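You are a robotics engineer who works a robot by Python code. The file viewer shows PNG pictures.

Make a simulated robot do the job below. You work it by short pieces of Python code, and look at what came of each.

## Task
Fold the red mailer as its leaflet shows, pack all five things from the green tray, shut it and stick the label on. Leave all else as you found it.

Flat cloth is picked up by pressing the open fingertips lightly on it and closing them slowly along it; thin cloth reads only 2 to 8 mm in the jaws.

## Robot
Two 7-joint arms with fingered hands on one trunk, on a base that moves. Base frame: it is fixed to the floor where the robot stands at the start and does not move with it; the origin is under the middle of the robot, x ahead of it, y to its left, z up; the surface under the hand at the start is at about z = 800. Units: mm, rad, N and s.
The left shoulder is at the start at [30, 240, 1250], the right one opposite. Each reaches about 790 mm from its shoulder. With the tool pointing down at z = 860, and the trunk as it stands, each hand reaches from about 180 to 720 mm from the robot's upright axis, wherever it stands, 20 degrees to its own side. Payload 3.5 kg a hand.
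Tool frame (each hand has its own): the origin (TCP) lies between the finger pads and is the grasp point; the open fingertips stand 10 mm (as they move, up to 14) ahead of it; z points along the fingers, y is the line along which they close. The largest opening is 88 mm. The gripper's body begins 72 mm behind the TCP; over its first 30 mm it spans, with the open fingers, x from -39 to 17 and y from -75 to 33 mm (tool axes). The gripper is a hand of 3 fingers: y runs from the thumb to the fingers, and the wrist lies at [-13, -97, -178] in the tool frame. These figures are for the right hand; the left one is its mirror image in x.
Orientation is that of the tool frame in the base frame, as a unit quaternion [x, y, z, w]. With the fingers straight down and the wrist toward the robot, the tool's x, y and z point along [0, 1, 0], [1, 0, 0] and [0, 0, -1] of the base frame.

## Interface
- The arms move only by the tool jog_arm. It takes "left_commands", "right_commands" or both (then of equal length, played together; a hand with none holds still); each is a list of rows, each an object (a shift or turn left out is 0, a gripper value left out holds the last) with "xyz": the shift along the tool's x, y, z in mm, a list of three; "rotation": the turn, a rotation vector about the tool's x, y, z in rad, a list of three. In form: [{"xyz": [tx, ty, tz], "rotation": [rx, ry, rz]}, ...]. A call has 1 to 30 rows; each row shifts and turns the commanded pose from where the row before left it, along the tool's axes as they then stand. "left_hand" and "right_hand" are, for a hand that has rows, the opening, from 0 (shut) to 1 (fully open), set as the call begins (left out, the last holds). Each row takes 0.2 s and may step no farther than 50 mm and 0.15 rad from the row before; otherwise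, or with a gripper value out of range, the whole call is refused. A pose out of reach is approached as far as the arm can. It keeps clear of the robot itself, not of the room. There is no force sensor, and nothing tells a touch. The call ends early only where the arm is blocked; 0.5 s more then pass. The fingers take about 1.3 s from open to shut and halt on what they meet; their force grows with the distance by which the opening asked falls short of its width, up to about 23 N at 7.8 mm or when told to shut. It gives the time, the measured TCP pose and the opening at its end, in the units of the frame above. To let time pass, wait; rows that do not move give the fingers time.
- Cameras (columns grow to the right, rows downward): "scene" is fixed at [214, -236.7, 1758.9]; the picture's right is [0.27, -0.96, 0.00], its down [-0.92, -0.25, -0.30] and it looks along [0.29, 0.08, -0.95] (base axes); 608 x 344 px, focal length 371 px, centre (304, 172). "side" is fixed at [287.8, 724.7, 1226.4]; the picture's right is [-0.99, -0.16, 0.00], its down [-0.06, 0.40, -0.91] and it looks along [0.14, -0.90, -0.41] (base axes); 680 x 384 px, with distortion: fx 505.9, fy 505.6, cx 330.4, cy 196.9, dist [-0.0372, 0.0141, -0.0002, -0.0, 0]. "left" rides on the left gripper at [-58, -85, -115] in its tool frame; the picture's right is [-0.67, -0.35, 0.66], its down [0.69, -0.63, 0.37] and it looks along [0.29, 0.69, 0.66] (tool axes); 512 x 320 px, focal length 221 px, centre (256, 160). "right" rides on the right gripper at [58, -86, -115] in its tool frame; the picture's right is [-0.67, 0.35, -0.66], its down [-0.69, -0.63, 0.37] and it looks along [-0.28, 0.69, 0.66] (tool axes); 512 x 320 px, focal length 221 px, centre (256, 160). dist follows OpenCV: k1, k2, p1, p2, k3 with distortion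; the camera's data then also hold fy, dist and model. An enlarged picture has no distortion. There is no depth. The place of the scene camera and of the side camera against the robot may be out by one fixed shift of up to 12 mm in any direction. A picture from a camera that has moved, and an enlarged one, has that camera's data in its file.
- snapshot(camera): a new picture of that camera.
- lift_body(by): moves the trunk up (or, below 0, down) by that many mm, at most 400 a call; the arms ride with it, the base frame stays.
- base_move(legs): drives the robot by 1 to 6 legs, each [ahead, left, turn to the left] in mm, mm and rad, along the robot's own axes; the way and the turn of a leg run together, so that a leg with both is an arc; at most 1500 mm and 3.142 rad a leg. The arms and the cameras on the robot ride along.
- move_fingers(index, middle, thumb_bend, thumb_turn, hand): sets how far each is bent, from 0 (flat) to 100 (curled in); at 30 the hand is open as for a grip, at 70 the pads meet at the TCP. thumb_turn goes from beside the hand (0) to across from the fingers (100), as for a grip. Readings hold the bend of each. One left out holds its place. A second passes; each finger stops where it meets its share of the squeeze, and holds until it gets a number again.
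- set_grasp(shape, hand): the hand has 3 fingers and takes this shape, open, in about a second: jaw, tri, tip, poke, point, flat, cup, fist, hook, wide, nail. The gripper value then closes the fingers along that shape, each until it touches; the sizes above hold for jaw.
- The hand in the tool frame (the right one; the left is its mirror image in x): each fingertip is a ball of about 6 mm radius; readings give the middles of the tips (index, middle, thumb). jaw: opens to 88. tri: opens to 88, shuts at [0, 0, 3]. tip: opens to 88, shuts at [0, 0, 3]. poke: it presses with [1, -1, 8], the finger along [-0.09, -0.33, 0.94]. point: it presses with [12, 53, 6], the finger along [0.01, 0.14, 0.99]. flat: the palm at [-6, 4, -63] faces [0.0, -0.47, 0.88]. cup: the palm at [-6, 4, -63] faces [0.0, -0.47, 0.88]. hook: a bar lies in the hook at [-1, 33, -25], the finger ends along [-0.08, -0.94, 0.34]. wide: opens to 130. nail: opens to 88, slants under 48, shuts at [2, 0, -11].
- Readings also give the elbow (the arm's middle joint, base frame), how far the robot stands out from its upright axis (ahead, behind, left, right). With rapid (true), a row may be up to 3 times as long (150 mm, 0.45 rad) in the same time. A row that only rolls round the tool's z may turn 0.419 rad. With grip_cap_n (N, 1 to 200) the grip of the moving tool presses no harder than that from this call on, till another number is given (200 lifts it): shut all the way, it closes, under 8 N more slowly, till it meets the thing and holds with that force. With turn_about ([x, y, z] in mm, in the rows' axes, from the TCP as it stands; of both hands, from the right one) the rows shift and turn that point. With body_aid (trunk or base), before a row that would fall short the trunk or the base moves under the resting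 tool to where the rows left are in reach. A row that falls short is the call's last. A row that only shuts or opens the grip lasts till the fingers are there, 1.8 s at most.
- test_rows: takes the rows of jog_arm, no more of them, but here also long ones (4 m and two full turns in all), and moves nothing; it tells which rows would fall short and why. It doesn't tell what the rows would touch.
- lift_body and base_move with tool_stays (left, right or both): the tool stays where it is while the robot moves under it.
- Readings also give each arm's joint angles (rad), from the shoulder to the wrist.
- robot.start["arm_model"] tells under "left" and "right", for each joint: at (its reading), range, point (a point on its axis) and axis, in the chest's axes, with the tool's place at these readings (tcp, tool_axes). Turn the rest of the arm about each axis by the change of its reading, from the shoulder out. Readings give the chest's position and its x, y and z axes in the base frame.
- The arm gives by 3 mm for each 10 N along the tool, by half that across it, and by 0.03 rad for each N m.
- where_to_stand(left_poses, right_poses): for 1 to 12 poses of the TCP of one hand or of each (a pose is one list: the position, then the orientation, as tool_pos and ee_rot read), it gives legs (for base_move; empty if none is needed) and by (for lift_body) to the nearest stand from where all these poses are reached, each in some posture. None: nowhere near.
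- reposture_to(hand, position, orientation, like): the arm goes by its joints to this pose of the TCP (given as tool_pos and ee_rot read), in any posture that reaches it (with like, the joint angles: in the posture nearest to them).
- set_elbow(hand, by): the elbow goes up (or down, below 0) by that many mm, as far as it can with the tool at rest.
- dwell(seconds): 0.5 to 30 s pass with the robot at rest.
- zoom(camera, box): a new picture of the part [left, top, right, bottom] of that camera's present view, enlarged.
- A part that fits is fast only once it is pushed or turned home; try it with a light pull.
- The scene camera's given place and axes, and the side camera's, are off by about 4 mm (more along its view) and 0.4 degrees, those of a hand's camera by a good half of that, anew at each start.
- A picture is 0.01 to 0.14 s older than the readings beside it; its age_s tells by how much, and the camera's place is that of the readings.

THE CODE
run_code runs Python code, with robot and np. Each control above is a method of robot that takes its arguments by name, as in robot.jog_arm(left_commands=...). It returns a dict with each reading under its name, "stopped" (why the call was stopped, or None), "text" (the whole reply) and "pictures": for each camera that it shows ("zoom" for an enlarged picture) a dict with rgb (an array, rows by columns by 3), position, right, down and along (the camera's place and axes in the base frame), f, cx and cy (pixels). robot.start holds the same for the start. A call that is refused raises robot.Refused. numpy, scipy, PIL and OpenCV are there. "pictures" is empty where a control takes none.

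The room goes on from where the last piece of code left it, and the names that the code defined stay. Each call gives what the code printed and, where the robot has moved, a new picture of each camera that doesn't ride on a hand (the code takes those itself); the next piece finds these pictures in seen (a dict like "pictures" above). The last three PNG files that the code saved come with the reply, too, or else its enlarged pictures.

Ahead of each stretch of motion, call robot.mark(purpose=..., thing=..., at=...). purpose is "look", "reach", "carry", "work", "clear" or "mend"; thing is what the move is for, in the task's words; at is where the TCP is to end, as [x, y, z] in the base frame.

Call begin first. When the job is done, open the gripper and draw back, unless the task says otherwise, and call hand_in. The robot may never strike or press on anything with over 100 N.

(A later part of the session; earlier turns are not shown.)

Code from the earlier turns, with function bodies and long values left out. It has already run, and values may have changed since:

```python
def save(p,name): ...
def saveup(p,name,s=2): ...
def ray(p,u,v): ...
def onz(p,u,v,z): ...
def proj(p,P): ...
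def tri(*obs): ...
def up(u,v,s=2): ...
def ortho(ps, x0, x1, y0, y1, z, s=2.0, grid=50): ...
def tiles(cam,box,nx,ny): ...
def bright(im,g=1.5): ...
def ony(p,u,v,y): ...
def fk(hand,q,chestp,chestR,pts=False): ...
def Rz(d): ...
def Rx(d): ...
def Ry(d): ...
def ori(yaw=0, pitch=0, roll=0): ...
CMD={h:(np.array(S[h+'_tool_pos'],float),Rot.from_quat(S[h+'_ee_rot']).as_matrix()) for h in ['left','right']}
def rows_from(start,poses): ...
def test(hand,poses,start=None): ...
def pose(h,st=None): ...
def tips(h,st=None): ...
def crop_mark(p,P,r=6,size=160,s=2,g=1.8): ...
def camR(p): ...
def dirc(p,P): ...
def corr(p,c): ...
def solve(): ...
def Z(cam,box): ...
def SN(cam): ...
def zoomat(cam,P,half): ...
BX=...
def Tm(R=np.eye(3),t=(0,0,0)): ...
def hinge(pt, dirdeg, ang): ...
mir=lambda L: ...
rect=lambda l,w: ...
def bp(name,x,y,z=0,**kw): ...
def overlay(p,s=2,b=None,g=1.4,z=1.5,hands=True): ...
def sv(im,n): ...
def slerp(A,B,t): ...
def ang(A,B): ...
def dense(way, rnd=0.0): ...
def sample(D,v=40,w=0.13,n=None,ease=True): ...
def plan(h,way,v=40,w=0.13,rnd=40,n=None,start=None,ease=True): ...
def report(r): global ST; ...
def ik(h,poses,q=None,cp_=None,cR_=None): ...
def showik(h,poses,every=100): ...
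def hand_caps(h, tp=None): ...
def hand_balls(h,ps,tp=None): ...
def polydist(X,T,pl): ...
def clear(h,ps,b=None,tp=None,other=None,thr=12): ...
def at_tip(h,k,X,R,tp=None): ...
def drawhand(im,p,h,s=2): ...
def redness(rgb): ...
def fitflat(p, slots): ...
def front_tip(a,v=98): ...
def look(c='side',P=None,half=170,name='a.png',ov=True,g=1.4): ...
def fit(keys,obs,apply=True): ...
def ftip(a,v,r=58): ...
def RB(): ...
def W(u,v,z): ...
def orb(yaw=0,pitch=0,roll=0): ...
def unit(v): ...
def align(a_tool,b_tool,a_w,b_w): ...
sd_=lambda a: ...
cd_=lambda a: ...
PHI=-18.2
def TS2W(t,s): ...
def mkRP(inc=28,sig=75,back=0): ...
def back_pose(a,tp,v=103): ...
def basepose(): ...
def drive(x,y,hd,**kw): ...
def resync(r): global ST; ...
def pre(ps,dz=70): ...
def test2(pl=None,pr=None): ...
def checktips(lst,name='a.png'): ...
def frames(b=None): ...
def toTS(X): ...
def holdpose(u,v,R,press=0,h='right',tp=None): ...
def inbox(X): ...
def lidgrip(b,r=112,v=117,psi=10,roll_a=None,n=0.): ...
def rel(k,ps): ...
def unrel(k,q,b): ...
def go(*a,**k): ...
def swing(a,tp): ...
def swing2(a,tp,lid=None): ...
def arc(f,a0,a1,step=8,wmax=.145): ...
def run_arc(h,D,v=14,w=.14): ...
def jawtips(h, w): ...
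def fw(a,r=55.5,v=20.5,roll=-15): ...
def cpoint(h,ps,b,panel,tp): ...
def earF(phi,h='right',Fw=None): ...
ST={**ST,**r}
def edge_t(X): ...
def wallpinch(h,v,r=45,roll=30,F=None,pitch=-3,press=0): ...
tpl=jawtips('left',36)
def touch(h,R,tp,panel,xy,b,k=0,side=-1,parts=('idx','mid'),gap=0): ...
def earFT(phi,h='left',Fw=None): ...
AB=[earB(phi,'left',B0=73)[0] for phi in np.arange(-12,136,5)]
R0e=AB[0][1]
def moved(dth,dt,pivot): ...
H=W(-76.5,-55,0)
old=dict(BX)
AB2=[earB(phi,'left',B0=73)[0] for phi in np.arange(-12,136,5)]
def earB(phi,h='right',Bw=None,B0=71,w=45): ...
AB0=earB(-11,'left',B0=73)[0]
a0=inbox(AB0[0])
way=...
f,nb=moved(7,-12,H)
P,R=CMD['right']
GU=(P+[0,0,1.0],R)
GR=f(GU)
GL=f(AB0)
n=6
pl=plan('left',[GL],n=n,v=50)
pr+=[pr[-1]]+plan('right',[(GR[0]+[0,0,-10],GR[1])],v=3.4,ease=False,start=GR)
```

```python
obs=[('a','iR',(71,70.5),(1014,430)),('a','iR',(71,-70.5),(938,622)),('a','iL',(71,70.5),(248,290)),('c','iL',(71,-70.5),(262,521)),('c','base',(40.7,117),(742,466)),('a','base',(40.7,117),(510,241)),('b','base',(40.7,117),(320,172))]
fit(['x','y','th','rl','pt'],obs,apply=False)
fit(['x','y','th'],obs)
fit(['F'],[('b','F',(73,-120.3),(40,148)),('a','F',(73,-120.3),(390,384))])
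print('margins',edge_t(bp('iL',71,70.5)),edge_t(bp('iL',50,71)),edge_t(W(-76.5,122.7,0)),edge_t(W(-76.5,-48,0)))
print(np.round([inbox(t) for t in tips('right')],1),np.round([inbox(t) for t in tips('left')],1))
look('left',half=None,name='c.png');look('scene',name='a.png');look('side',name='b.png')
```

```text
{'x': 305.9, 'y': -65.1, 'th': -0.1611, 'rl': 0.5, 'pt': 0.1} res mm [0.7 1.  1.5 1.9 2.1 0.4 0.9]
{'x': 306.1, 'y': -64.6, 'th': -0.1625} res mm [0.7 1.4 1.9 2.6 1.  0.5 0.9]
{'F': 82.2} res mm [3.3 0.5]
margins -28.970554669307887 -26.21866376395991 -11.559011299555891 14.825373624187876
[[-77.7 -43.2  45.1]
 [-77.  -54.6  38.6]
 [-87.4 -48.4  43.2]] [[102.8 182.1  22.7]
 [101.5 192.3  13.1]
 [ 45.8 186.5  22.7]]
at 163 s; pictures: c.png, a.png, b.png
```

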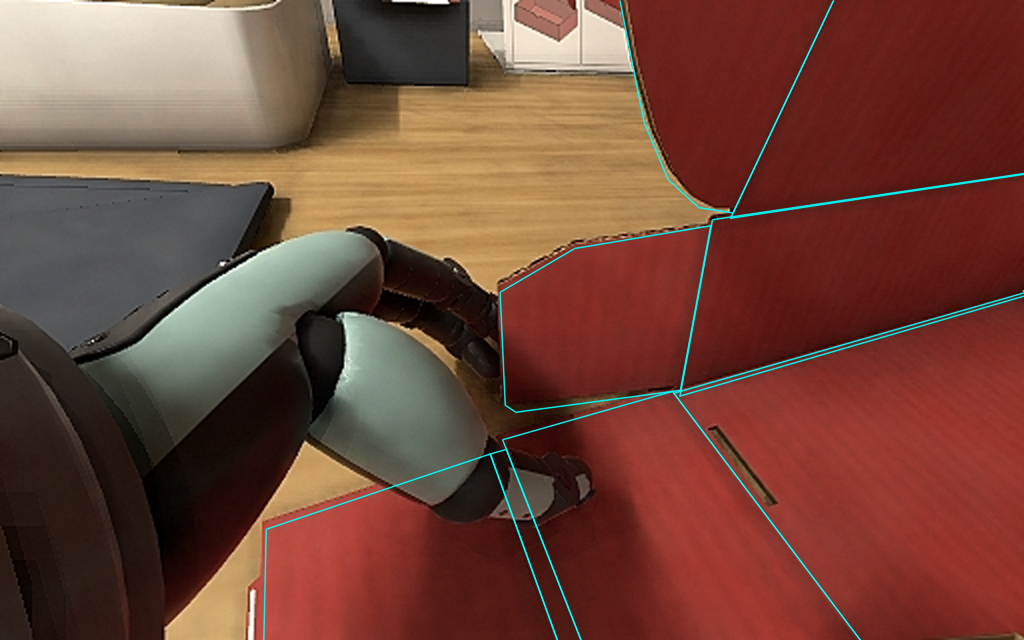

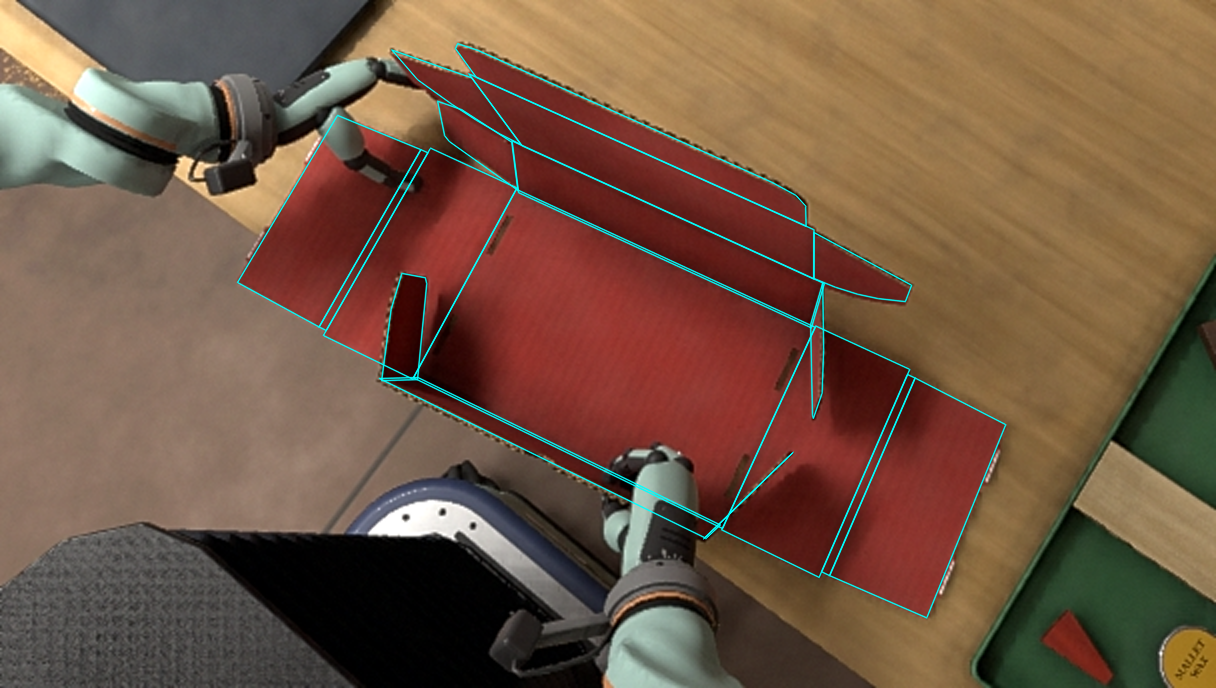

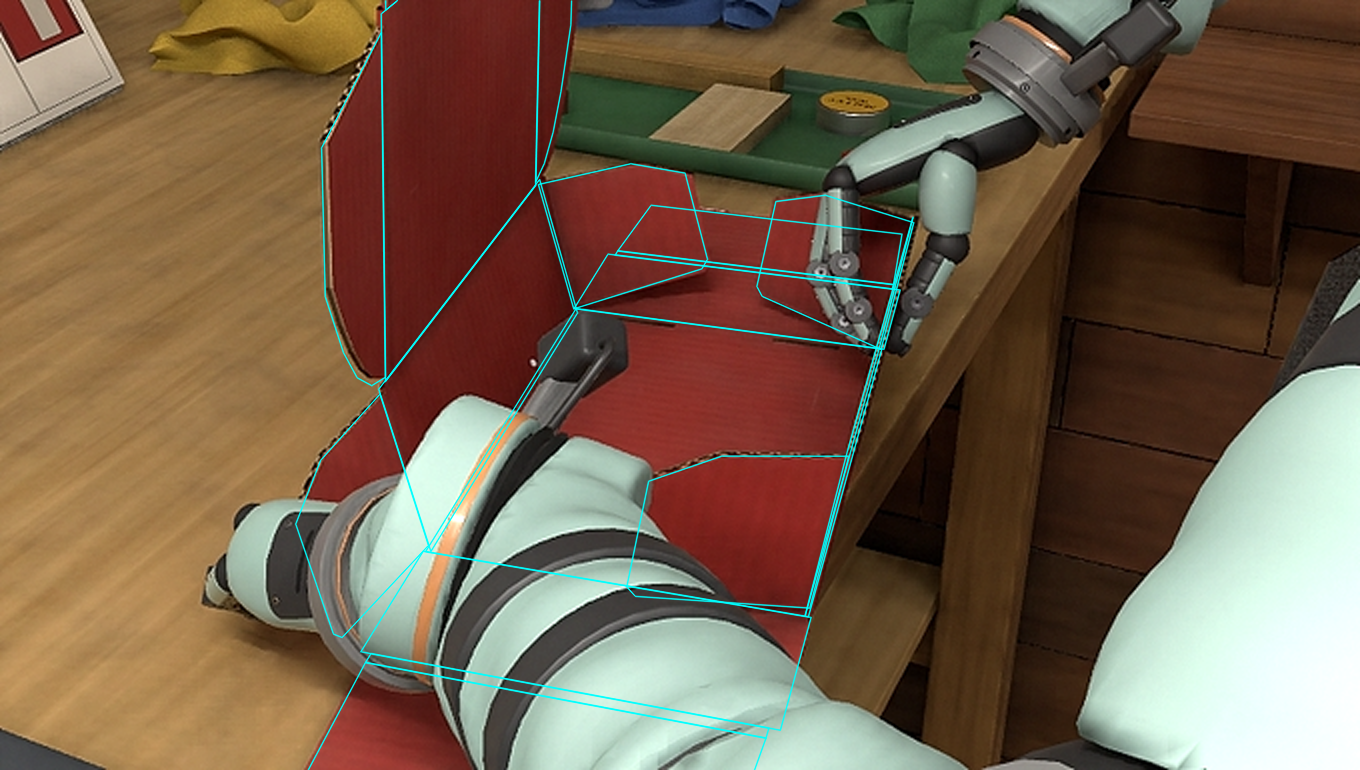

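```python
AB=[earB(phi,'left',B0=73)[0] for phi in np.arange(-12,136,5)]
first=(AB[0][0]+RB()@np.array([2.,0,0]),AB[0][1])
robot.mark(purpose='work',thing='back left ear of the red mailer',at=[float(x) for x in AB[-1][0]])
pl=sample([CMD['left'],first]+AB,v=11.5,w=.1)
print(len(pl))
r=go(left=pl)
BX.update(B=78,eBL=133,eFL=105)
print(np.round([inbox(t) for t in tips('right')],1))
look('left',half=None,name='c.png');look('scene',name='a.png');look('right',half=None,name='b.png')
```

```text
15
left pos [330.4  34.  827.9] err [-0.8 -0.3 -0.4] rot [-0.005, -0.001, -0.0] w 43.6 bend [50.0, 50.0, 50.0, 100.0] elbow [232.5, 477.6, 993.5]
right pos [ 216.9 -100.   844.9] err [-1.7 -1.7  6.4] rot [-0.0, -0.007, 0.001] w 0.0 bend [71.0, 70.0, 70.0, 100.0] elbow [-77.9, -395.0, 1038.9]
t 166.7 chest [-74.7, 110.1, 1179.3]
[[-78.9 -42.6  45.1]
 [-76.9 -55.   38.4]
 [-87.5 -47.1  44.1]]
at 167 s; pictures: scene, side, c.png, a.png, b.png
```

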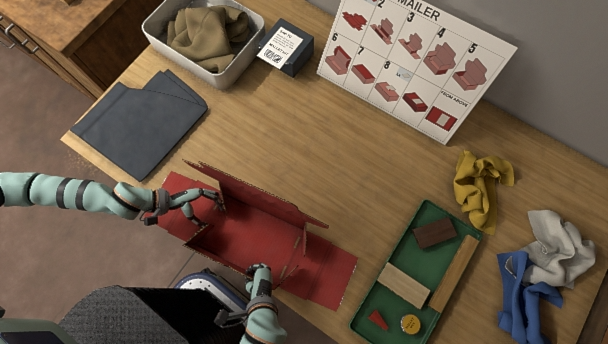

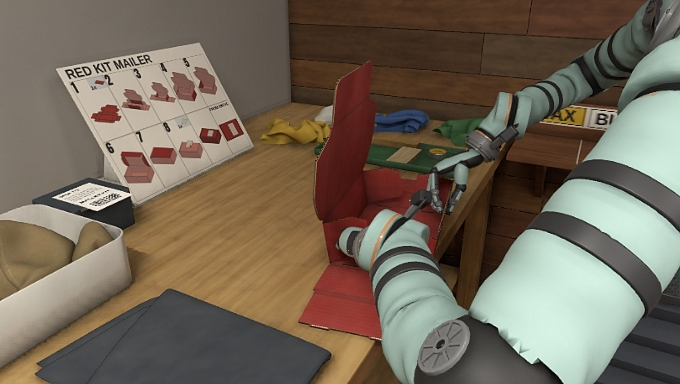

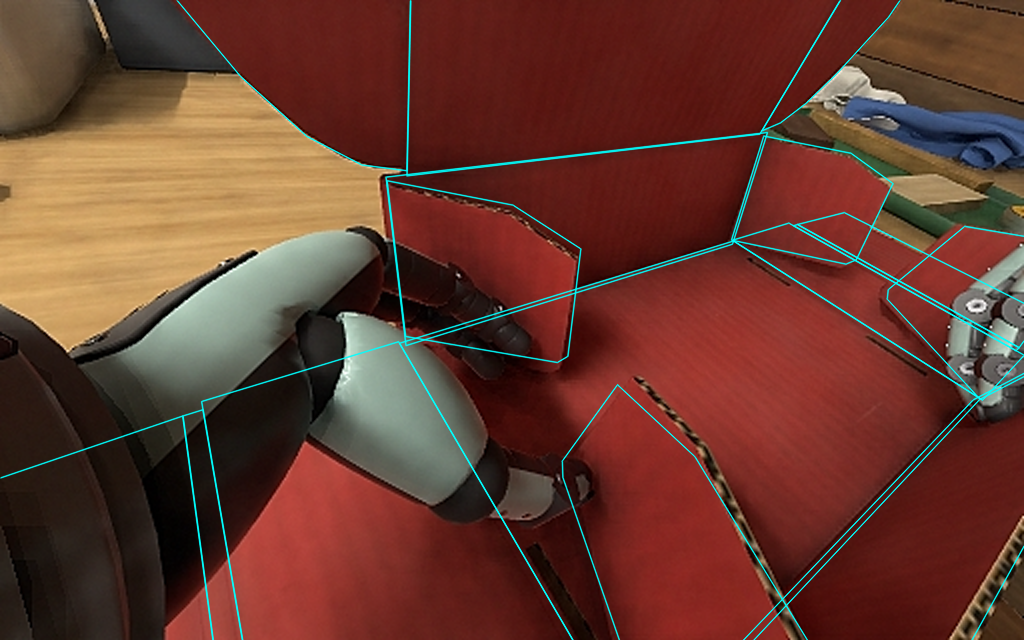

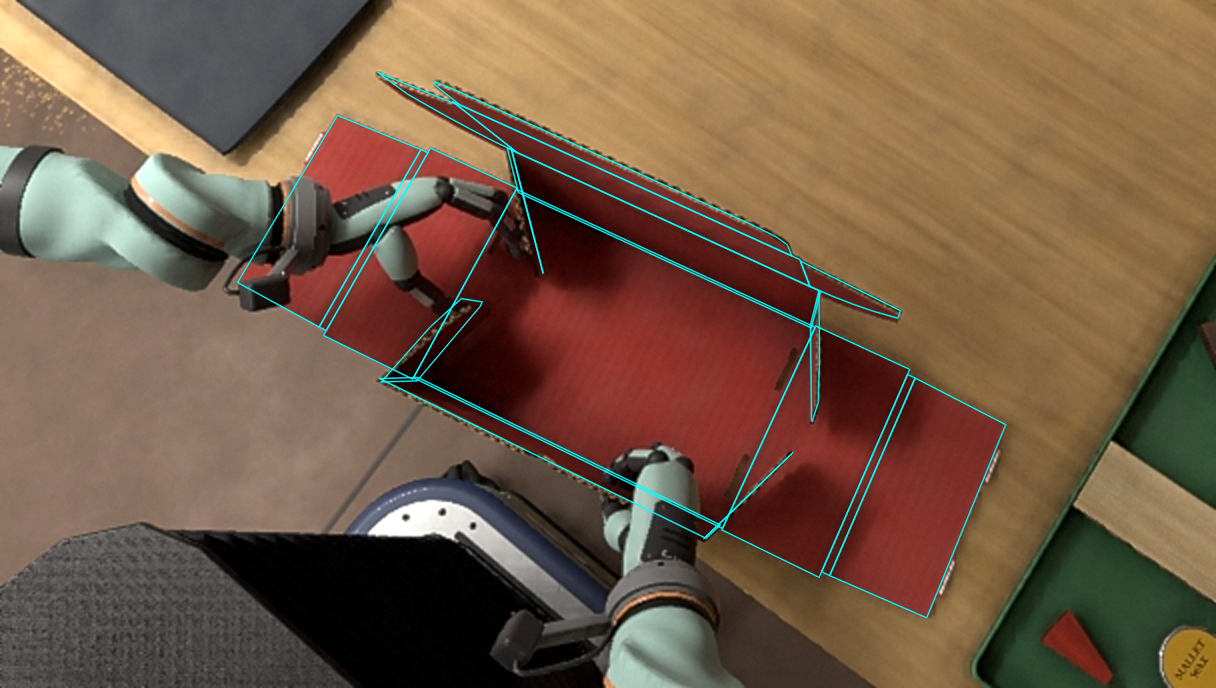

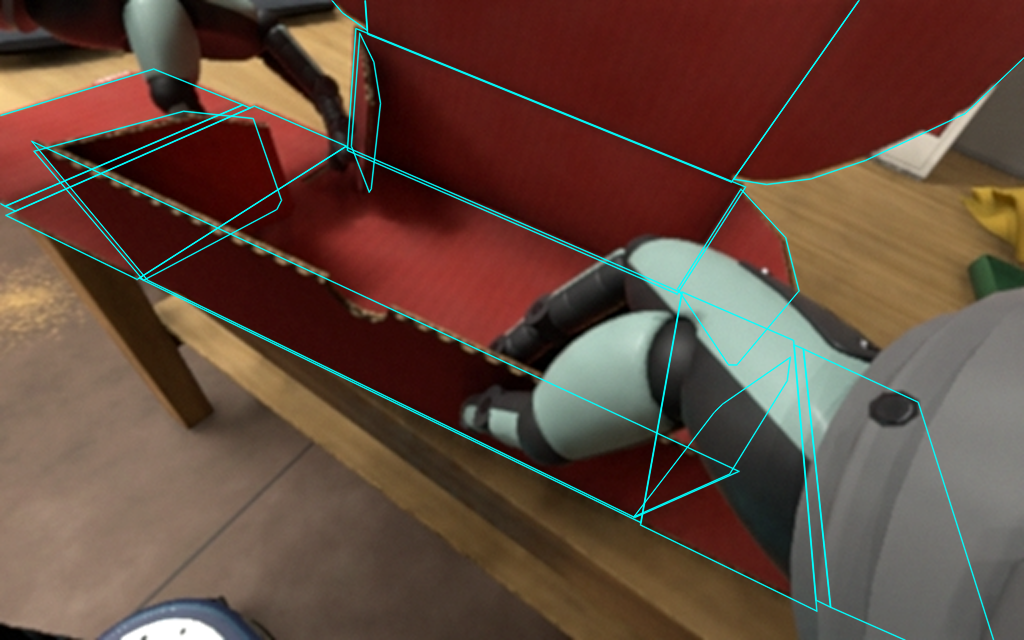

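```python
BX.update(B=73,eBL=66,eFL=68,eBR=65)
def side(al,ga=0,h='left',w=45,x=50,u=None,yaw=None,pitch=None):
    g=1 if h=='right' else -1;S='R' if h=='right' else 'L';tp=jawtips(h,w)
    yaw=np.interp(al,[5,70],[64,86]) if yaw is None else yaw
    pitch=np.interp(al+ga,[10,90,180],[38,16,6]) if pitch is None else pitch
    u=np.interp(al,[20,75],[-58,-34]) if u is None else u
    R=orb(g*yaw,pitch,0);b={'o'+S:al,'s'+S:ga/2,'i'+S:ga/2}
    ps,d,nm=touch(h,R,tp,'i'+S,(x,g*u),b,k=2,parts=('th',))
    return ps,b,d,nm
tpl=jawtips('left',45)
for al,ga in((0,0),(10,0),(25,0),(45,0),(70,0),(90,0),(90,30),(90,60),(90,90)):
    ps,b,d,nm=side(al,ga)
    e={'eFL':max(68,al),'eBL':max(66,al),'F':89 if al>60 else 82}
    print(al,ga,np.round(inbox(ps[0])),d,cpoint('left',ps,b,'iL',tpl),'|',clear('left',ps,{**b,**e},tpl,other=('right',CMD['right']),thr=20))
S0=side(0)[0];s0=inbox(S0[0]);P,R=CMD['left']
way=[(W(-8,160,38),slerp(R,S0[1],.08)),(W(-35,225,55),slerp(R,S0[1],.55)),(W(s0[0]-34,s0[1]+8,s0[2]+24),S0[1]),(W(s0[0]-32,s0[1]+6,s0[2]-3),S0[1]),(W(s0[0],s0[1],s0[2]-4),S0[1])]
pl=plan('left',way,v=28,w=.14,rnd=14)
for i,p in enumerate(pl): print(np.round(inbox(p[0])),np.round(inbox(p[0]+p[1]@tpl[2])),clear('left',p,tp=tpl,thr=8))
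D1=[side(a)[0] for a in np.arange(0,91,3)];D2=[side(90,a)[0] for a in np.arange(0,91,5)]
print(test2(pl=pl+sample([pl[-1]]+D1+D2,v=14)))
for q in ik('left',pl[::2]+D1[::5]+D2[::6]): print(np.round(q[0],2),np.round(q[1]),np.round(q[2]),round(q[3],3))
```

```text
0 0 [-49. 235. -22.] 45.0 (np.str_('mid3'), [14.0, 29.0, 0.0]) | oL:idx3 8.7; sL:idx3 3.0; iL:mid3 -7.5; table:mid3 -15.1
10 0 [-50. 237.  17.] 29.0 (np.str_('th2'), [75.0, 70.0, -8.0]) | oL:idx3 16.2; sL:idx3 11.3; iL:th2 -0.1
25 0 [-49. 229.  58.] 20.75 (np.str_('th2'), [76.0, 64.0, -8.0]) | iL:th2 -0.1
45 0 [-42. 201. 102.] 12.75 (np.str_('th2'), [74.0, 52.0, -9.0]) | iL:th2 -0.1
70 0 [-34. 149. 136.] 7.75 (np.str_('th3'), [50.0, 36.0, -8.0]) | iL:th3 -0.1
90 0 [-32. 104. 144.] 7.75 (np.str_('th3'), [50.0, 34.0, -8.0]) | iL:th3 -0.1
90 30 [-32.  76. 139.] 7.75 (np.str_('th3'), [50.0, 34.0, -8.0]) | iL:th3 -0.2
90 60 [-32.  52. 121.] 7.75 (np.str_('th3'), [50.0, 34.0, -8.0]) | iL:th3 -0.1
90 90 [-32.  40.  95.] 7.75 (np.str_('th3'), [50.0, 34.0, -8.0]) | iL:th3 -0.2
[  4. 117.  31.] [-25. 120.  29.] eBL:idx1 -9.3; eFL:th2 -8.5
[ -3. 144.  35.] [-32. 147.  32.] eBL:idx2 -8.1; eFL:th3 -0.6
[-11. 168.  40.] [-40. 173.  35.] eBL:idx3 1.6
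[-18. 184.  44.] [-45. 191.  36.] 
[-24. 200.  48.] [-50. 209.  37.] 
[-31. 215.  52.] [-54. 226.  38.] 
[-40. 226.  49.] [-61. 239.  33.] 
[-52. 231.  37.] [-69. 245.  18.] 
[-64. 235.  23.] [-78. 251.   4.] iL:th3 0.3
[-76. 240.  10.] [-87. 257. -11.] 
[-82. 241. -14.] [-91. 259. -36.] sL:idx3 7.8; iL:mid3 -5.2
[-60. 237. -26.] [-69. 255. -47.] sL:idx2 5.6; iL:idx2 -8.4; table:mid3 -18.7
[-49. 235. -26.] [-58. 253. -47.] sL:idx2 3.6; iL:idx2 -8.7; table:mid3 -19.1
every row is in reach
[ 0.4  1.  -0.9  2.   0.5 -0.5  1.8] [ 229.  493. 1001.] [297. 222. 935.] 0.0
[ 0.3  1.1 -0.8  2.1  0.4 -0.3  1.7] [ 209.  536. 1034.] [287. 275. 942.] 0.001
[ 0.1  1.2 -0.8  2.2  0.2 -0.2  1.5] [ 185.  561. 1052.] [275. 311. 945.] 0.001
[-0.1  1.2 -0.6  2.2 -0.1 -0.   1.4] [ 153.  579. 1059.] [262. 341. 940.] 0.001
[-0.2  1.1 -0.5  2.1 -0.3  0.1  1.1] [ 112.  581. 1036.] [239. 357. 909.] 0.0
[-0.3  1.  -0.5  2.  -0.5  0.4  0.8] [  76.  570. 1008.] [223. 369. 866.] 0.0
[-0.2  1.  -0.6  1.9 -0.5  0.4  0.9] [102. 556. 994.] [254. 357. 854.] 0.0
[-0.2  1.  -0.6  1.9 -0.5  0.4  0.9] [103. 558. 997.] [254. 357. 858.] 0.0
[-0.1  1.2 -0.6  2.1 -0.5  0.3  1. ] [ 132.  579. 1043.] [265. 358. 916.] 0.0
[ 0.1  1.4 -0.7  2.2 -0.4  0.2  1.2] [ 185.  579. 1096.] [283. 341. 968.] 0.001
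[ 0.5  1.5 -1.1  2.3 -0.4  0.1  1.4] [ 239.  557. 1147.] [ 300.  311. 1013.] 0.0
[ 1.1  1.5 -1.6  2.3 -0.5  0.   1.6] [ 288.  516. 1195.] [ 315.  270. 1048.] 0.0
[ 1.6  1.4 -1.9  2.3 -0.4 -0.   1.8] [ 323.  464. 1235.] [ 323.  227. 1073.] 0.0
[ 1.8  1.2 -2.1  2.3 -0.3 -0.1  1.9] [ 344.  404. 1270.] [ 317.  183. 1088.] 0.0
[ 1.8  1.2 -2.1  2.3 -0.3 -0.1  1.9] [ 344.  404. 1270.] [ 317.  183. 1088.] 0.0
[ 1.9  1.  -2.1  2.2 -0.2 -0.2  1.9] [ 352.  353. 1288.] [ 312.  147. 1092.] 0.0
[ 1.9  0.8 -2.2  2.2 -0.1 -0.2  2. ] [ 356.  307. 1290.] [ 307.  115. 1081.] 0.0
[ 1.9  0.7 -2.2  2.1 -0.1 -0.3  2. ] [ 356.  271. 1281.] [ 304.   93. 1062.] 0.0
at 167 s; pictures: scene, side
```

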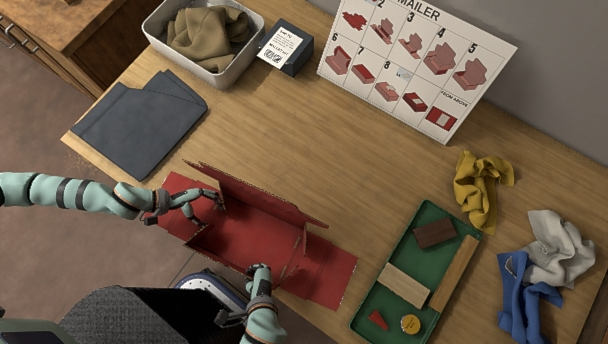

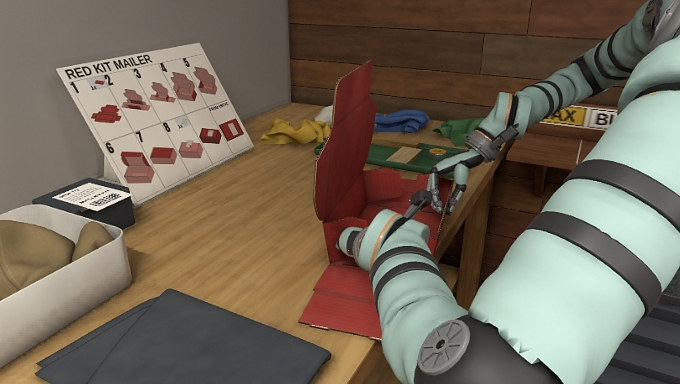

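```python
def side(al,ga=0,h='left',w=45,x=51,u=None,yaw=None,pitch=None,solve=False):
    g=1 if h=='right' else -1;S='R' if h=='right' else 'L';tp=jawtips(h,w)
    yaw=np.interp(al,[5,85],[52,84]) if yaw is None else yaw
    pitch=np.interp(al+ga,[8,90,180],[50,16,6]) if pitch is None else pitch
    u=np.interp(al,[18,75],[-58,-34]) if u is None else u
    R=orb(g*yaw,pitch,0);b={'o'+S:al,'s'+S:ga/2,'i'+S:ga/2}
    return (bp('i'+S,x,g*u,-7.8,**b)-R@tp[2],R),b
for al,ga in((-4,0),(0,0),(10,0),(25,0),(45,0),(70,0),(90,0),(90,30),(90,60),(90,90)):
    ps,b=side(al,ga)
    e={'eFL':max(68,al),'eBL':max(66,al),'F':89 if al>60 else 82}
    print(al,ga,np.round(inbox(ps[0])),cpoint('left',ps,b,'iL',tpl),'|',clear('left',ps,{**b,**e},tpl,other=('right',CMD['right']),thr=20))
S0=side(0)[0];s0=inbox(S0[0]);P,R=CMD['left'];fwd=np.array([cd_(52),-sd_(52),0])
way=[(W(-8,160,38),slerp(R,S0[1],.08)),(W(-35,225,58),slerp(R,S0[1],.55)),(W(*(s0-fwd*40+[0,0,34])),S0[1]),(W(*(s0-fwd*38+[0,0,-9])),S0[1]),(W(*(s0+[0,0,-9])),S0[1])]
pl=plan('left',way,v=28,w=.14,rnd=14)
for i,p in enumerate(pl): print(np.round(inbox(p[0])),np.round(inbox(p[0]+p[1]@tpl[2])),clear('left',p,tp=tpl,thr=10))
D1=[side(a)[0] for a in np.arange(0,91,3)];D2=[side(90,a)[0] for a in np.arange(0,91,5)]
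print(test2(pl=pl+sample([pl[-1]]+D1+D2,v=14)))
for q in ik('left',pl[::2]+D1[::5]+D2[::6]): print(np.round(q[0],2),np.round(q[1]),np.round(q[2]),round(q[3],3))
```

```text
-4 0 [-49. 241.  10.] (np.str_('th3'), [61.0, 68.0, 1.0]) | iL:th3 -6.9
0 0 [-49. 242.  19.] (np.str_('th3'), [62.0, 68.0, 0.0]) | iL:th3 -7.6
10 0 [-49. 240.  41.] (np.str_('th2'), [66.0, 69.0, 0.0]) | iL:th2 -9.3
25 0 [-46. 229.  73.] (np.str_('th2'), [68.0, 64.0, -2.0]) | iL:th2 -7.0
45 0 [-39. 201. 109.] (np.str_('th2'), [70.0, 53.0, -7.0]) | iL:th2 -2.8
70 0 [-31. 151. 138.] (np.str_('th3'), [51.0, 36.0, -8.0]) | iL:th3 -0.1
90 0 [-31. 104. 145.] (np.str_('th3'), [51.0, 34.0, -8.0]) | iL:th3 -0.1
90 30 [-31.  75. 140.] (np.str_('th3'), [51.0, 34.0, -8.0]) | iL:th3 -0.1
90 60 [-31.  52. 122.] (np.str_('th3'), [51.0, 34.0, -8.0]) | iL:th3 -0.1
90 90 [-31.  39.  95.] (np.str_('th3'), [51.0, 34.0, -8.0]) | iL:th3 -0.1
[  4. 117.  31.] [-25. 120.  29.] eBL:idx1 -9.5; eFL:th2 -9.1
[ -3. 143.  35.] [-32. 146.  32.] eBL:idx2 -7.7; eFL:th3 -2.3
[-11. 167.  40.] [-40. 171.  35.] eBL:idx3 0.6
[-17. 183.  45.] [-45. 187.  36.] 
[-24. 198.  50.] [-50. 203.  37.] 
[-30. 213.  54.] [-54. 220.  39.] 
[-37. 227.  57.] [-59. 235.  39.] 
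[-46. 239.  56.] [-65. 248.  36.] 
[-55. 251.  55.] [-71. 261.  33.] 
[-65. 263.  54.] [-77. 274.  30.] 
[-73. 273.  42.] [-82. 285.  17.] 
[-71. 270.  15.] [-80. 282. -10.] iL:th3 9.9
[-55. 250.  10.] [-65. 262. -15.] iL:th2 0.2
[-49. 242.  10.] [-58. 254. -15.] iL:th2 -5.2
every row is in reach
[ 0.4  1.  -0.9  2.   0.5 -0.5  1.8] [227. 493. 999.] [296. 221. 935.] 0.0
[ 0.2  1.1 -0.8  2.1  0.3 -0.4  1.7] [ 197.  536. 1022.] [280. 273. 941.] 0.001
[-0.   1.1 -0.6  2.2  0.1 -0.3  1.6] [ 152.  561. 1024.] [256. 307. 939.] 0.001
[-0.2  1.1 -0.4  2.2 -0.2 -0.1  1.4] [  97.  576. 1021.] [234. 340. 932.] 0.001
[-0.5  0.9 -0.3  2.2 -0.5  0.2  1.2] [  29.  571. 1006.] [211. 369. 913.] 0.0
[-0.6  0.7 -0.1  2.1 -0.7  0.6  0.9] [-27. 546. 987.] [194. 397. 882.] 0.001
[-0.5  0.6 -0.2  2.  -0.8  0.6  0.8] [-10. 524. 959.] [208. 372. 850.] 0.0
[-0.4  0.7 -0.2  2.  -0.7  0.5  0.9] [ -1. 525. 958.] [213. 362. 859.] 0.0
[-0.4  0.8 -0.3  2.1 -0.7  0.3  1.1] [ 33. 557. 987.] [226. 361. 902.] 0.0
[-0.2  1.1 -0.4  2.3 -0.7  0.1  1.4] [ 112.  583. 1040.] [250. 347. 954.] 0.0
[ 0.2  1.4 -0.7  2.3 -0.6 -0.   1.6] [ 197.  575. 1106.] [ 273.  319. 1000.] 0.0
[ 0.8  1.5 -1.3  2.4 -0.4 -0.1  1.6] [ 267.  536. 1169.] [ 293.  281. 1039.] 0.0
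[ 1.4  1.4 -1.8  2.4 -0.1 -0.1  1.5] [ 315.  479. 1220.] [ 310.  235. 1069.] 0.0
[ 1.8  1.2 -2.   2.3  0.  -0.2  1.6] [ 343.  412. 1262.] [ 313.  184. 1089.] 0.0
[ 1.8  1.2 -2.   2.3  0.  -0.2  1.6] [ 343.  412. 1262.] [ 313.  184. 1089.] 0.0
[ 1.8  1.  -2.1  2.2  0.1 -0.2  1.6] [ 354.  364. 1275.] [ 308.  147. 1092.] 0.0
[ 1.9  0.9 -2.1  2.2  0.2 -0.3  1.6] [ 359.  319. 1276.] [ 304.  115. 1082.] 0.0
[ 1.9  0.8 -2.1  2.1  0.2 -0.3  1.7] [ 361.  286. 1266.] [ 301.   93. 1062.] 0.0
at 167 s; pictures: scene, side
```

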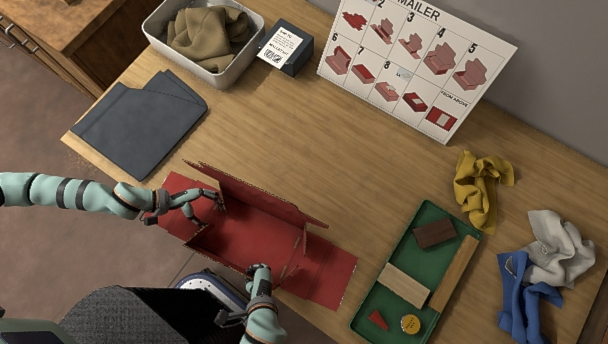

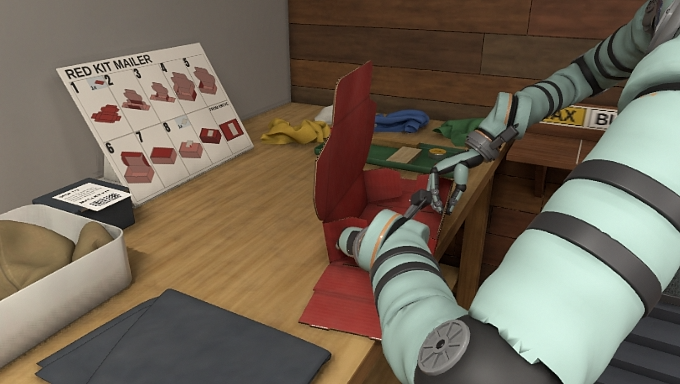

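```python
way=[(W(-8,160,38),slerp(R,S0[1],.08)),(W(-35,225,58),slerp(R,S0[1],.55)),(W(*(s0-fwd*42+[0,0,34])),S0[1]),(W(*(s0-fwd*40+[0,0,-14])),S0[1]),(W(*(s0+[0,0,-14])),S0[1])]
pl=plan('left',way,v=28,w=.14,rnd=14)
for p in pl[-4:]: print(np.round(inbox(p[0]+p[1]@tpl[2])),clear('left',p,tp=tpl,thr=14))
robot.mark(purpose='reach',thing='left side flap of the red mailer',at=[float(x) for x in pl[-1][0]])
PR,RR=CMD['right']
pr=[CMD['right']]*6+plan('right',[(PR+RB()@np.array([-3,0,-0.5]),RR)],v=1.5,ease=False)
r=go(left=pl,right=pr)
BX['F']=78
print(np.round([inbox(t) for t in tips('left')],1),np.round([inbox(t) for t in tips('right')],1))
look('left',half=None,name='c.png');look('scene',name='a.png');look('side',name='b.png')
```

```text
[-83. 286.  11.] iL:th3 13.3
[-81. 283. -16.] 
[-65. 262. -20.] iL:th2 4.1
[-58. 254. -20.] iL:th2 -2.1
left pos [297.3 182.1 805.6] err [0.  0.3 0.8] rot [-0.001, -0.001, -0.001] w 43.9 bend [50.0, 50.0, 50.0, 100.0] elbow [2.6, 524.4, 959.3]
right pos [214.3 -98.6 842.9] err [-1.4 -0.8  4.9] rot [-0.0, -0.01, 0.002] w 0.0 bend [71.0, 70.0, 70.0, 100.0] elbow [-79.8, -396.1, 1036.8]
t 170.1 chest [-76.2, 110.9, 1179.3]
[[-39.7 224.1  24.8]
 [-29.5 231.9  25.1]
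 [-58.6 255.  -17.9]] [[-81.1 -42.9  42.1]
 [-79.7 -54.   36.4]
 [-89.5 -47.3  40.9]]
at 170 s; pictures: scene, side, c.png, a.png, b.png
```

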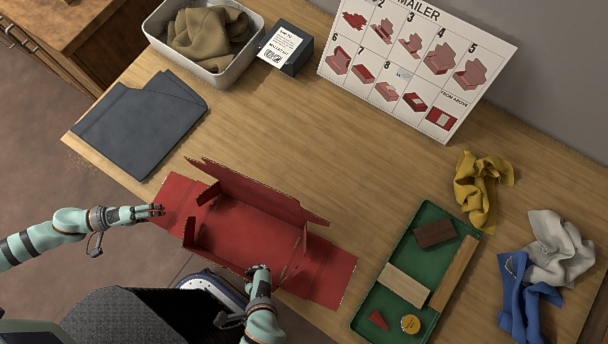

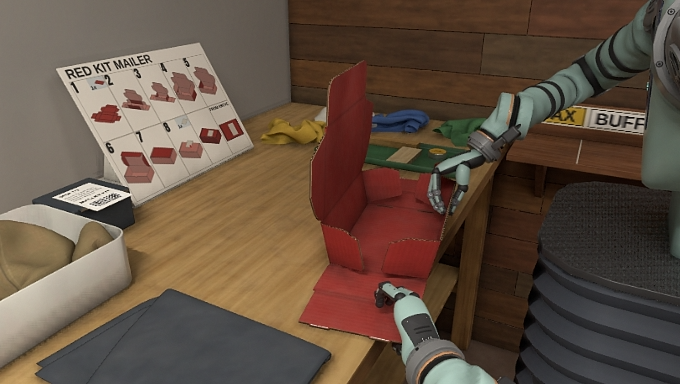

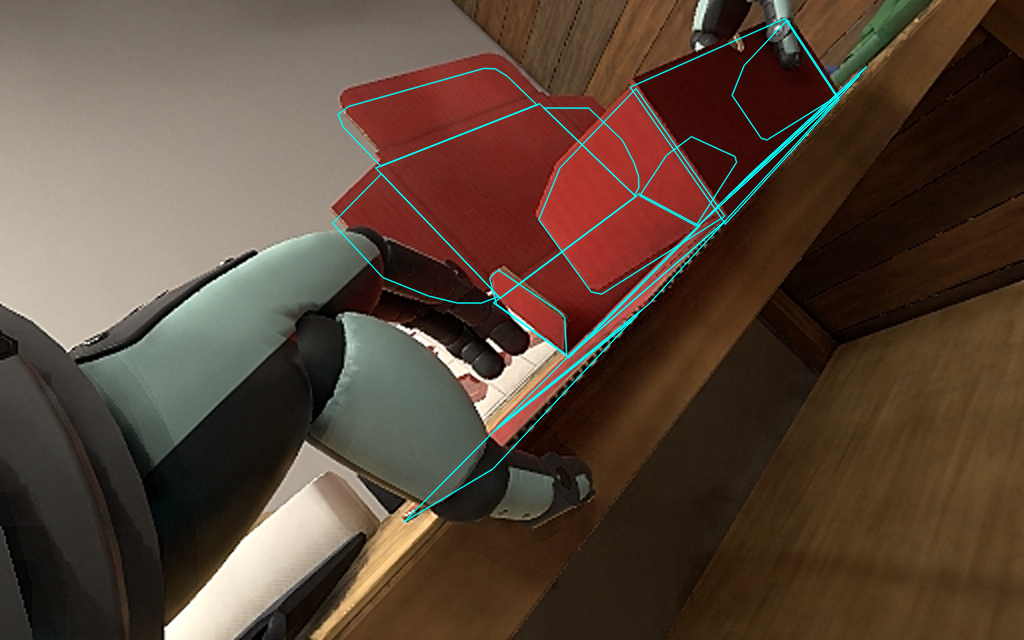

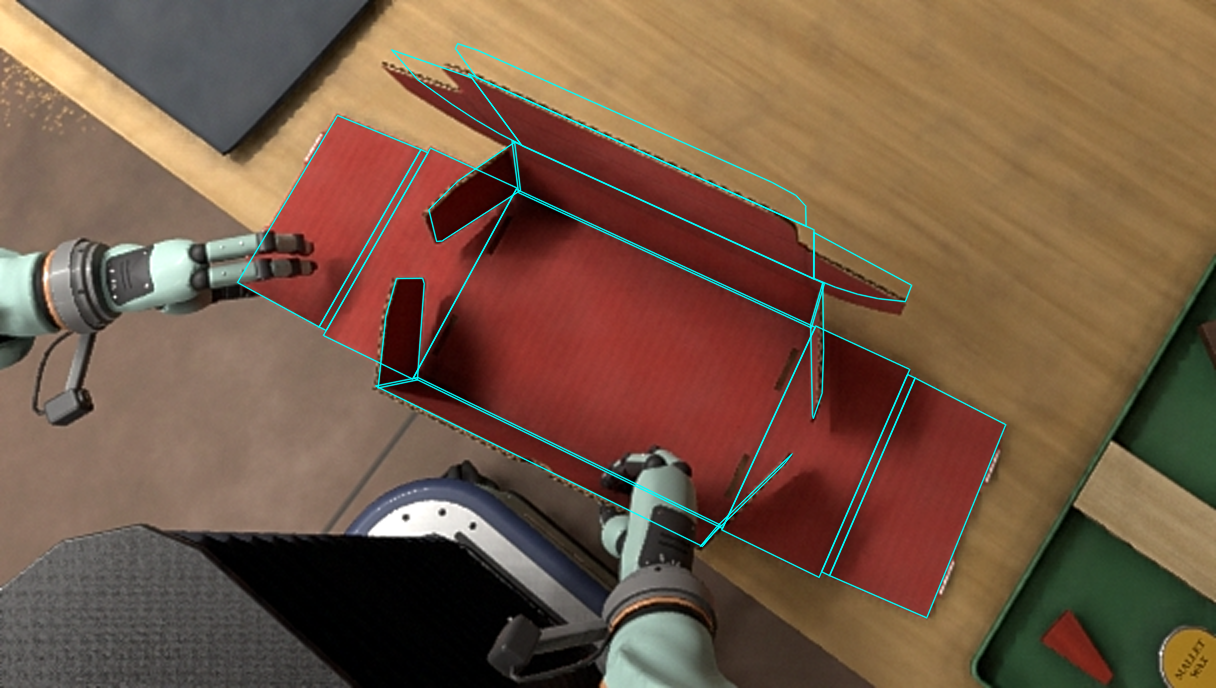

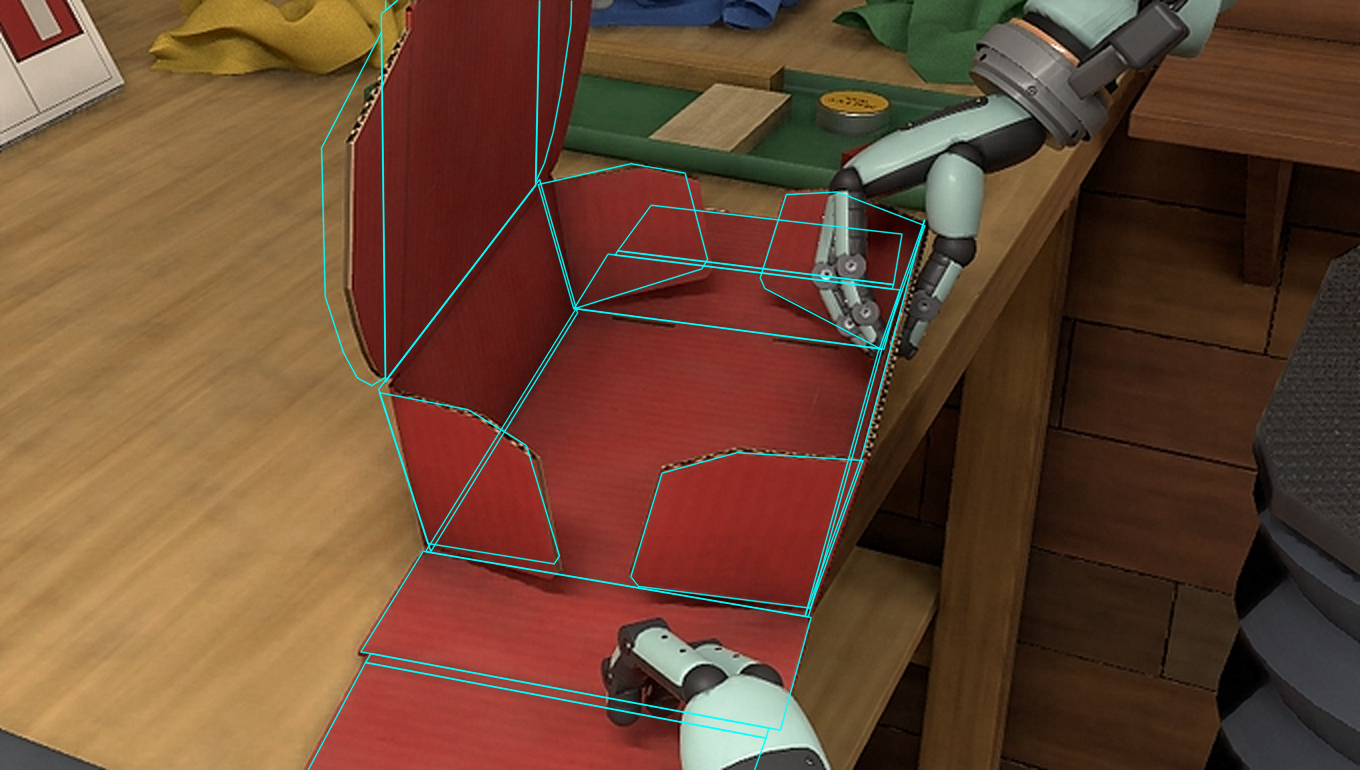

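```python
BX.update(B=77,lid=18)
robot.mark(purpose='work',thing='left side wall of the red mailer',at=[float(x) for x in side(88)[0][0]])
D1=[side(a)[0] for a in np.arange(-3,46,3)]
pl=[CMD['left']]+sample([CMD['left']]+D1,v=14,w=.1)
PR,RR=CMD['right']
r=go(left=pl,right=[(PR+[0,0,-1.5],RR)])
BX.update(oL=46)
print(np.round([inbox(t) for t in tips('left')],1),np.round([inbox(t) for t in tips('right')],1))
look('left',half=None,name='c.png');look('scene',name='a.png');look('right',half=None,name='b.png')
```

```text
left pos [300.  139.9 908. ] err [-0.5 -0.1 -0.8] rot [0.0, 0.001, -0.002] w 45.1 bend [50.0, 50.0, 52.0, 100.0] elbow [193.2, 577.4, 1108.0]
right pos [214.4 -98.6 842.5] err [-1.3 -0.8  6. ] rot [0.001, -0.01, 0.003] w 0.3 bend [71.0, 70.0, 70.0, 100.0] elbow [-79.8, -396.1, 1036.8]
t 172.8 chest [-75.9, 111.4, 1179.3]
[[-33.9 177.  121.3]
 [-21.8 181.7 121.5]
 [-46.  222.   89.5]] [[-80.9 -43.6  43.4]
 [-79.5 -54.   36. ]
 [-89.9 -45.9  41.4]]
at 173 s; pictures: scene, side, c.png, a.png, b.png
```

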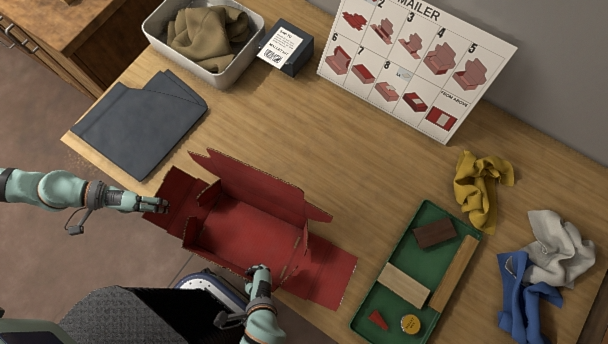

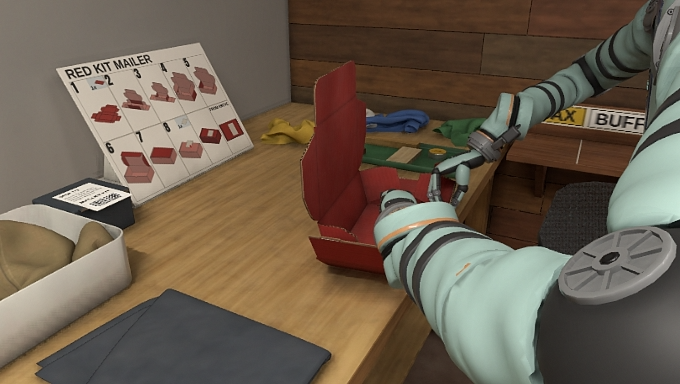

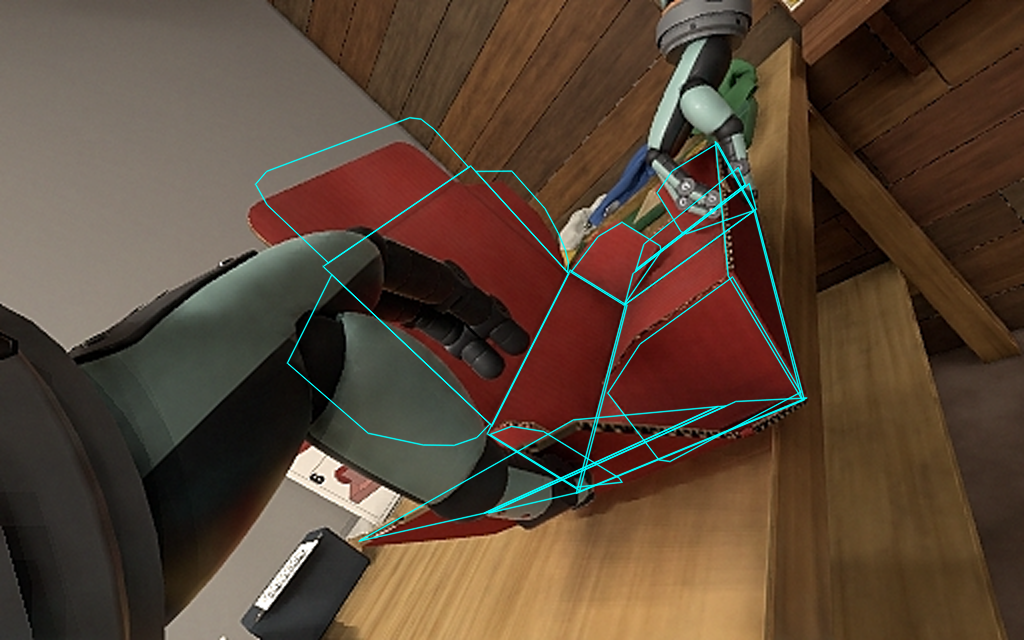

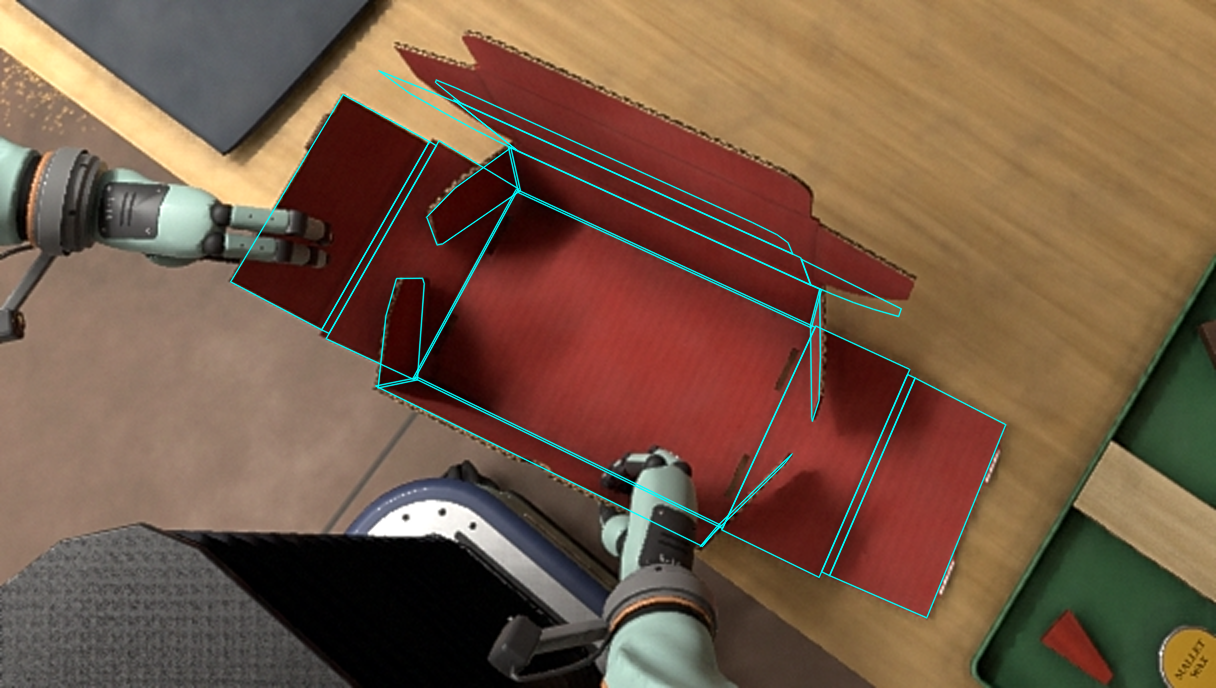

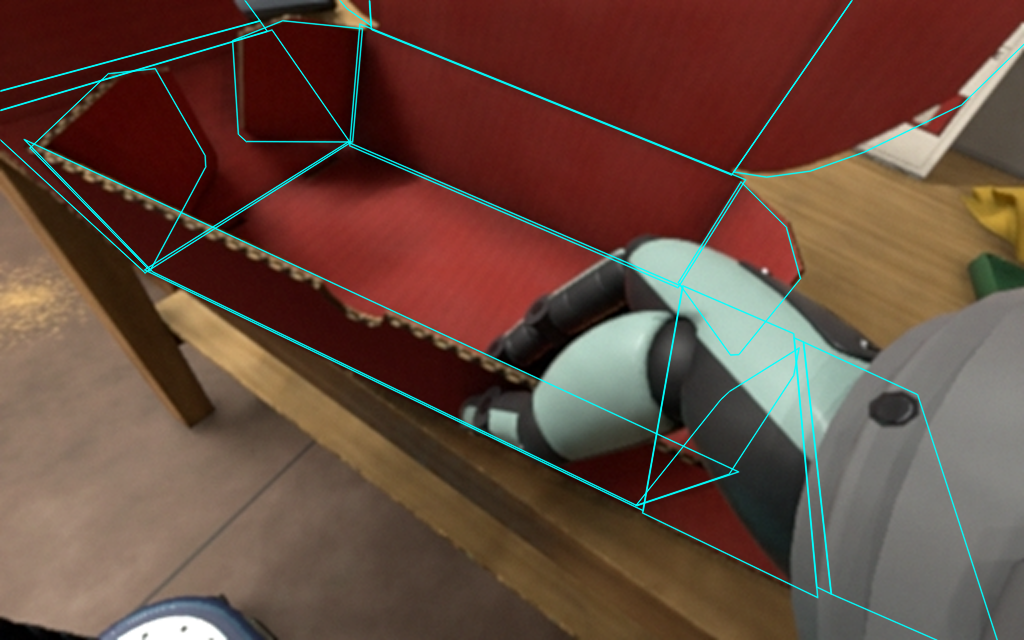

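```python
D1=[side(a)[0] for a in np.arange(48,94,3)]
pl=sample([CMD['left']]+D1,v=13,w=.1);n=len(pl)
PR,RR=CMD['right'];GR=(PR+RB()@np.array([8.0,0,0.6]),orb(0,-3,30))
pr=[CMD['right']]*2+plan('right',[GR],n=n-4,ease=False)
r=go(left=pl,right=pr)
BX.update(oL=89,sL=3,iL=3,F=89,eFL=89,eBL=89,B=73)
print(np.round([inbox(t) for t in tips('left')],1),np.round([inbox(t) for t in tips('right')],1))
look('left',half=None,name='c.png');look('scene',name='a.png');look('right',half=None,name='b.png')
```

```text
left pos [291.3  37.5 946. ] err [0.3 1.3 1.2] rot [0.004, 0.001, -0.005] w 45.2 bend [50.0, 50.0, 46.0, 100.0] elbow [345.7, 406.2, 1258.7]
right pos [ 221.3 -100.1  842.8] err [-2.2 -1.   5.7] rot [0.005, -0.003, 0.006] w 0.1 bend [71.0, 70.0, 70.0, 100.0] elbow [-77.0, -396.5, 1037.7]
t 175.2 chest [-75.5, 109.2, 1179.4]
[[-32.4  71.  150.7]
 [-19.6  72.1 150.8]
 [-33.2 124.9 135.1]] [[-74.2 -41.8  44.1]
 [-73.6 -54.3  35.8]
 [-82.9 -45.9  42.2]]
at 175 s; pictures: scene, side, c.png, a.png, b.png
```

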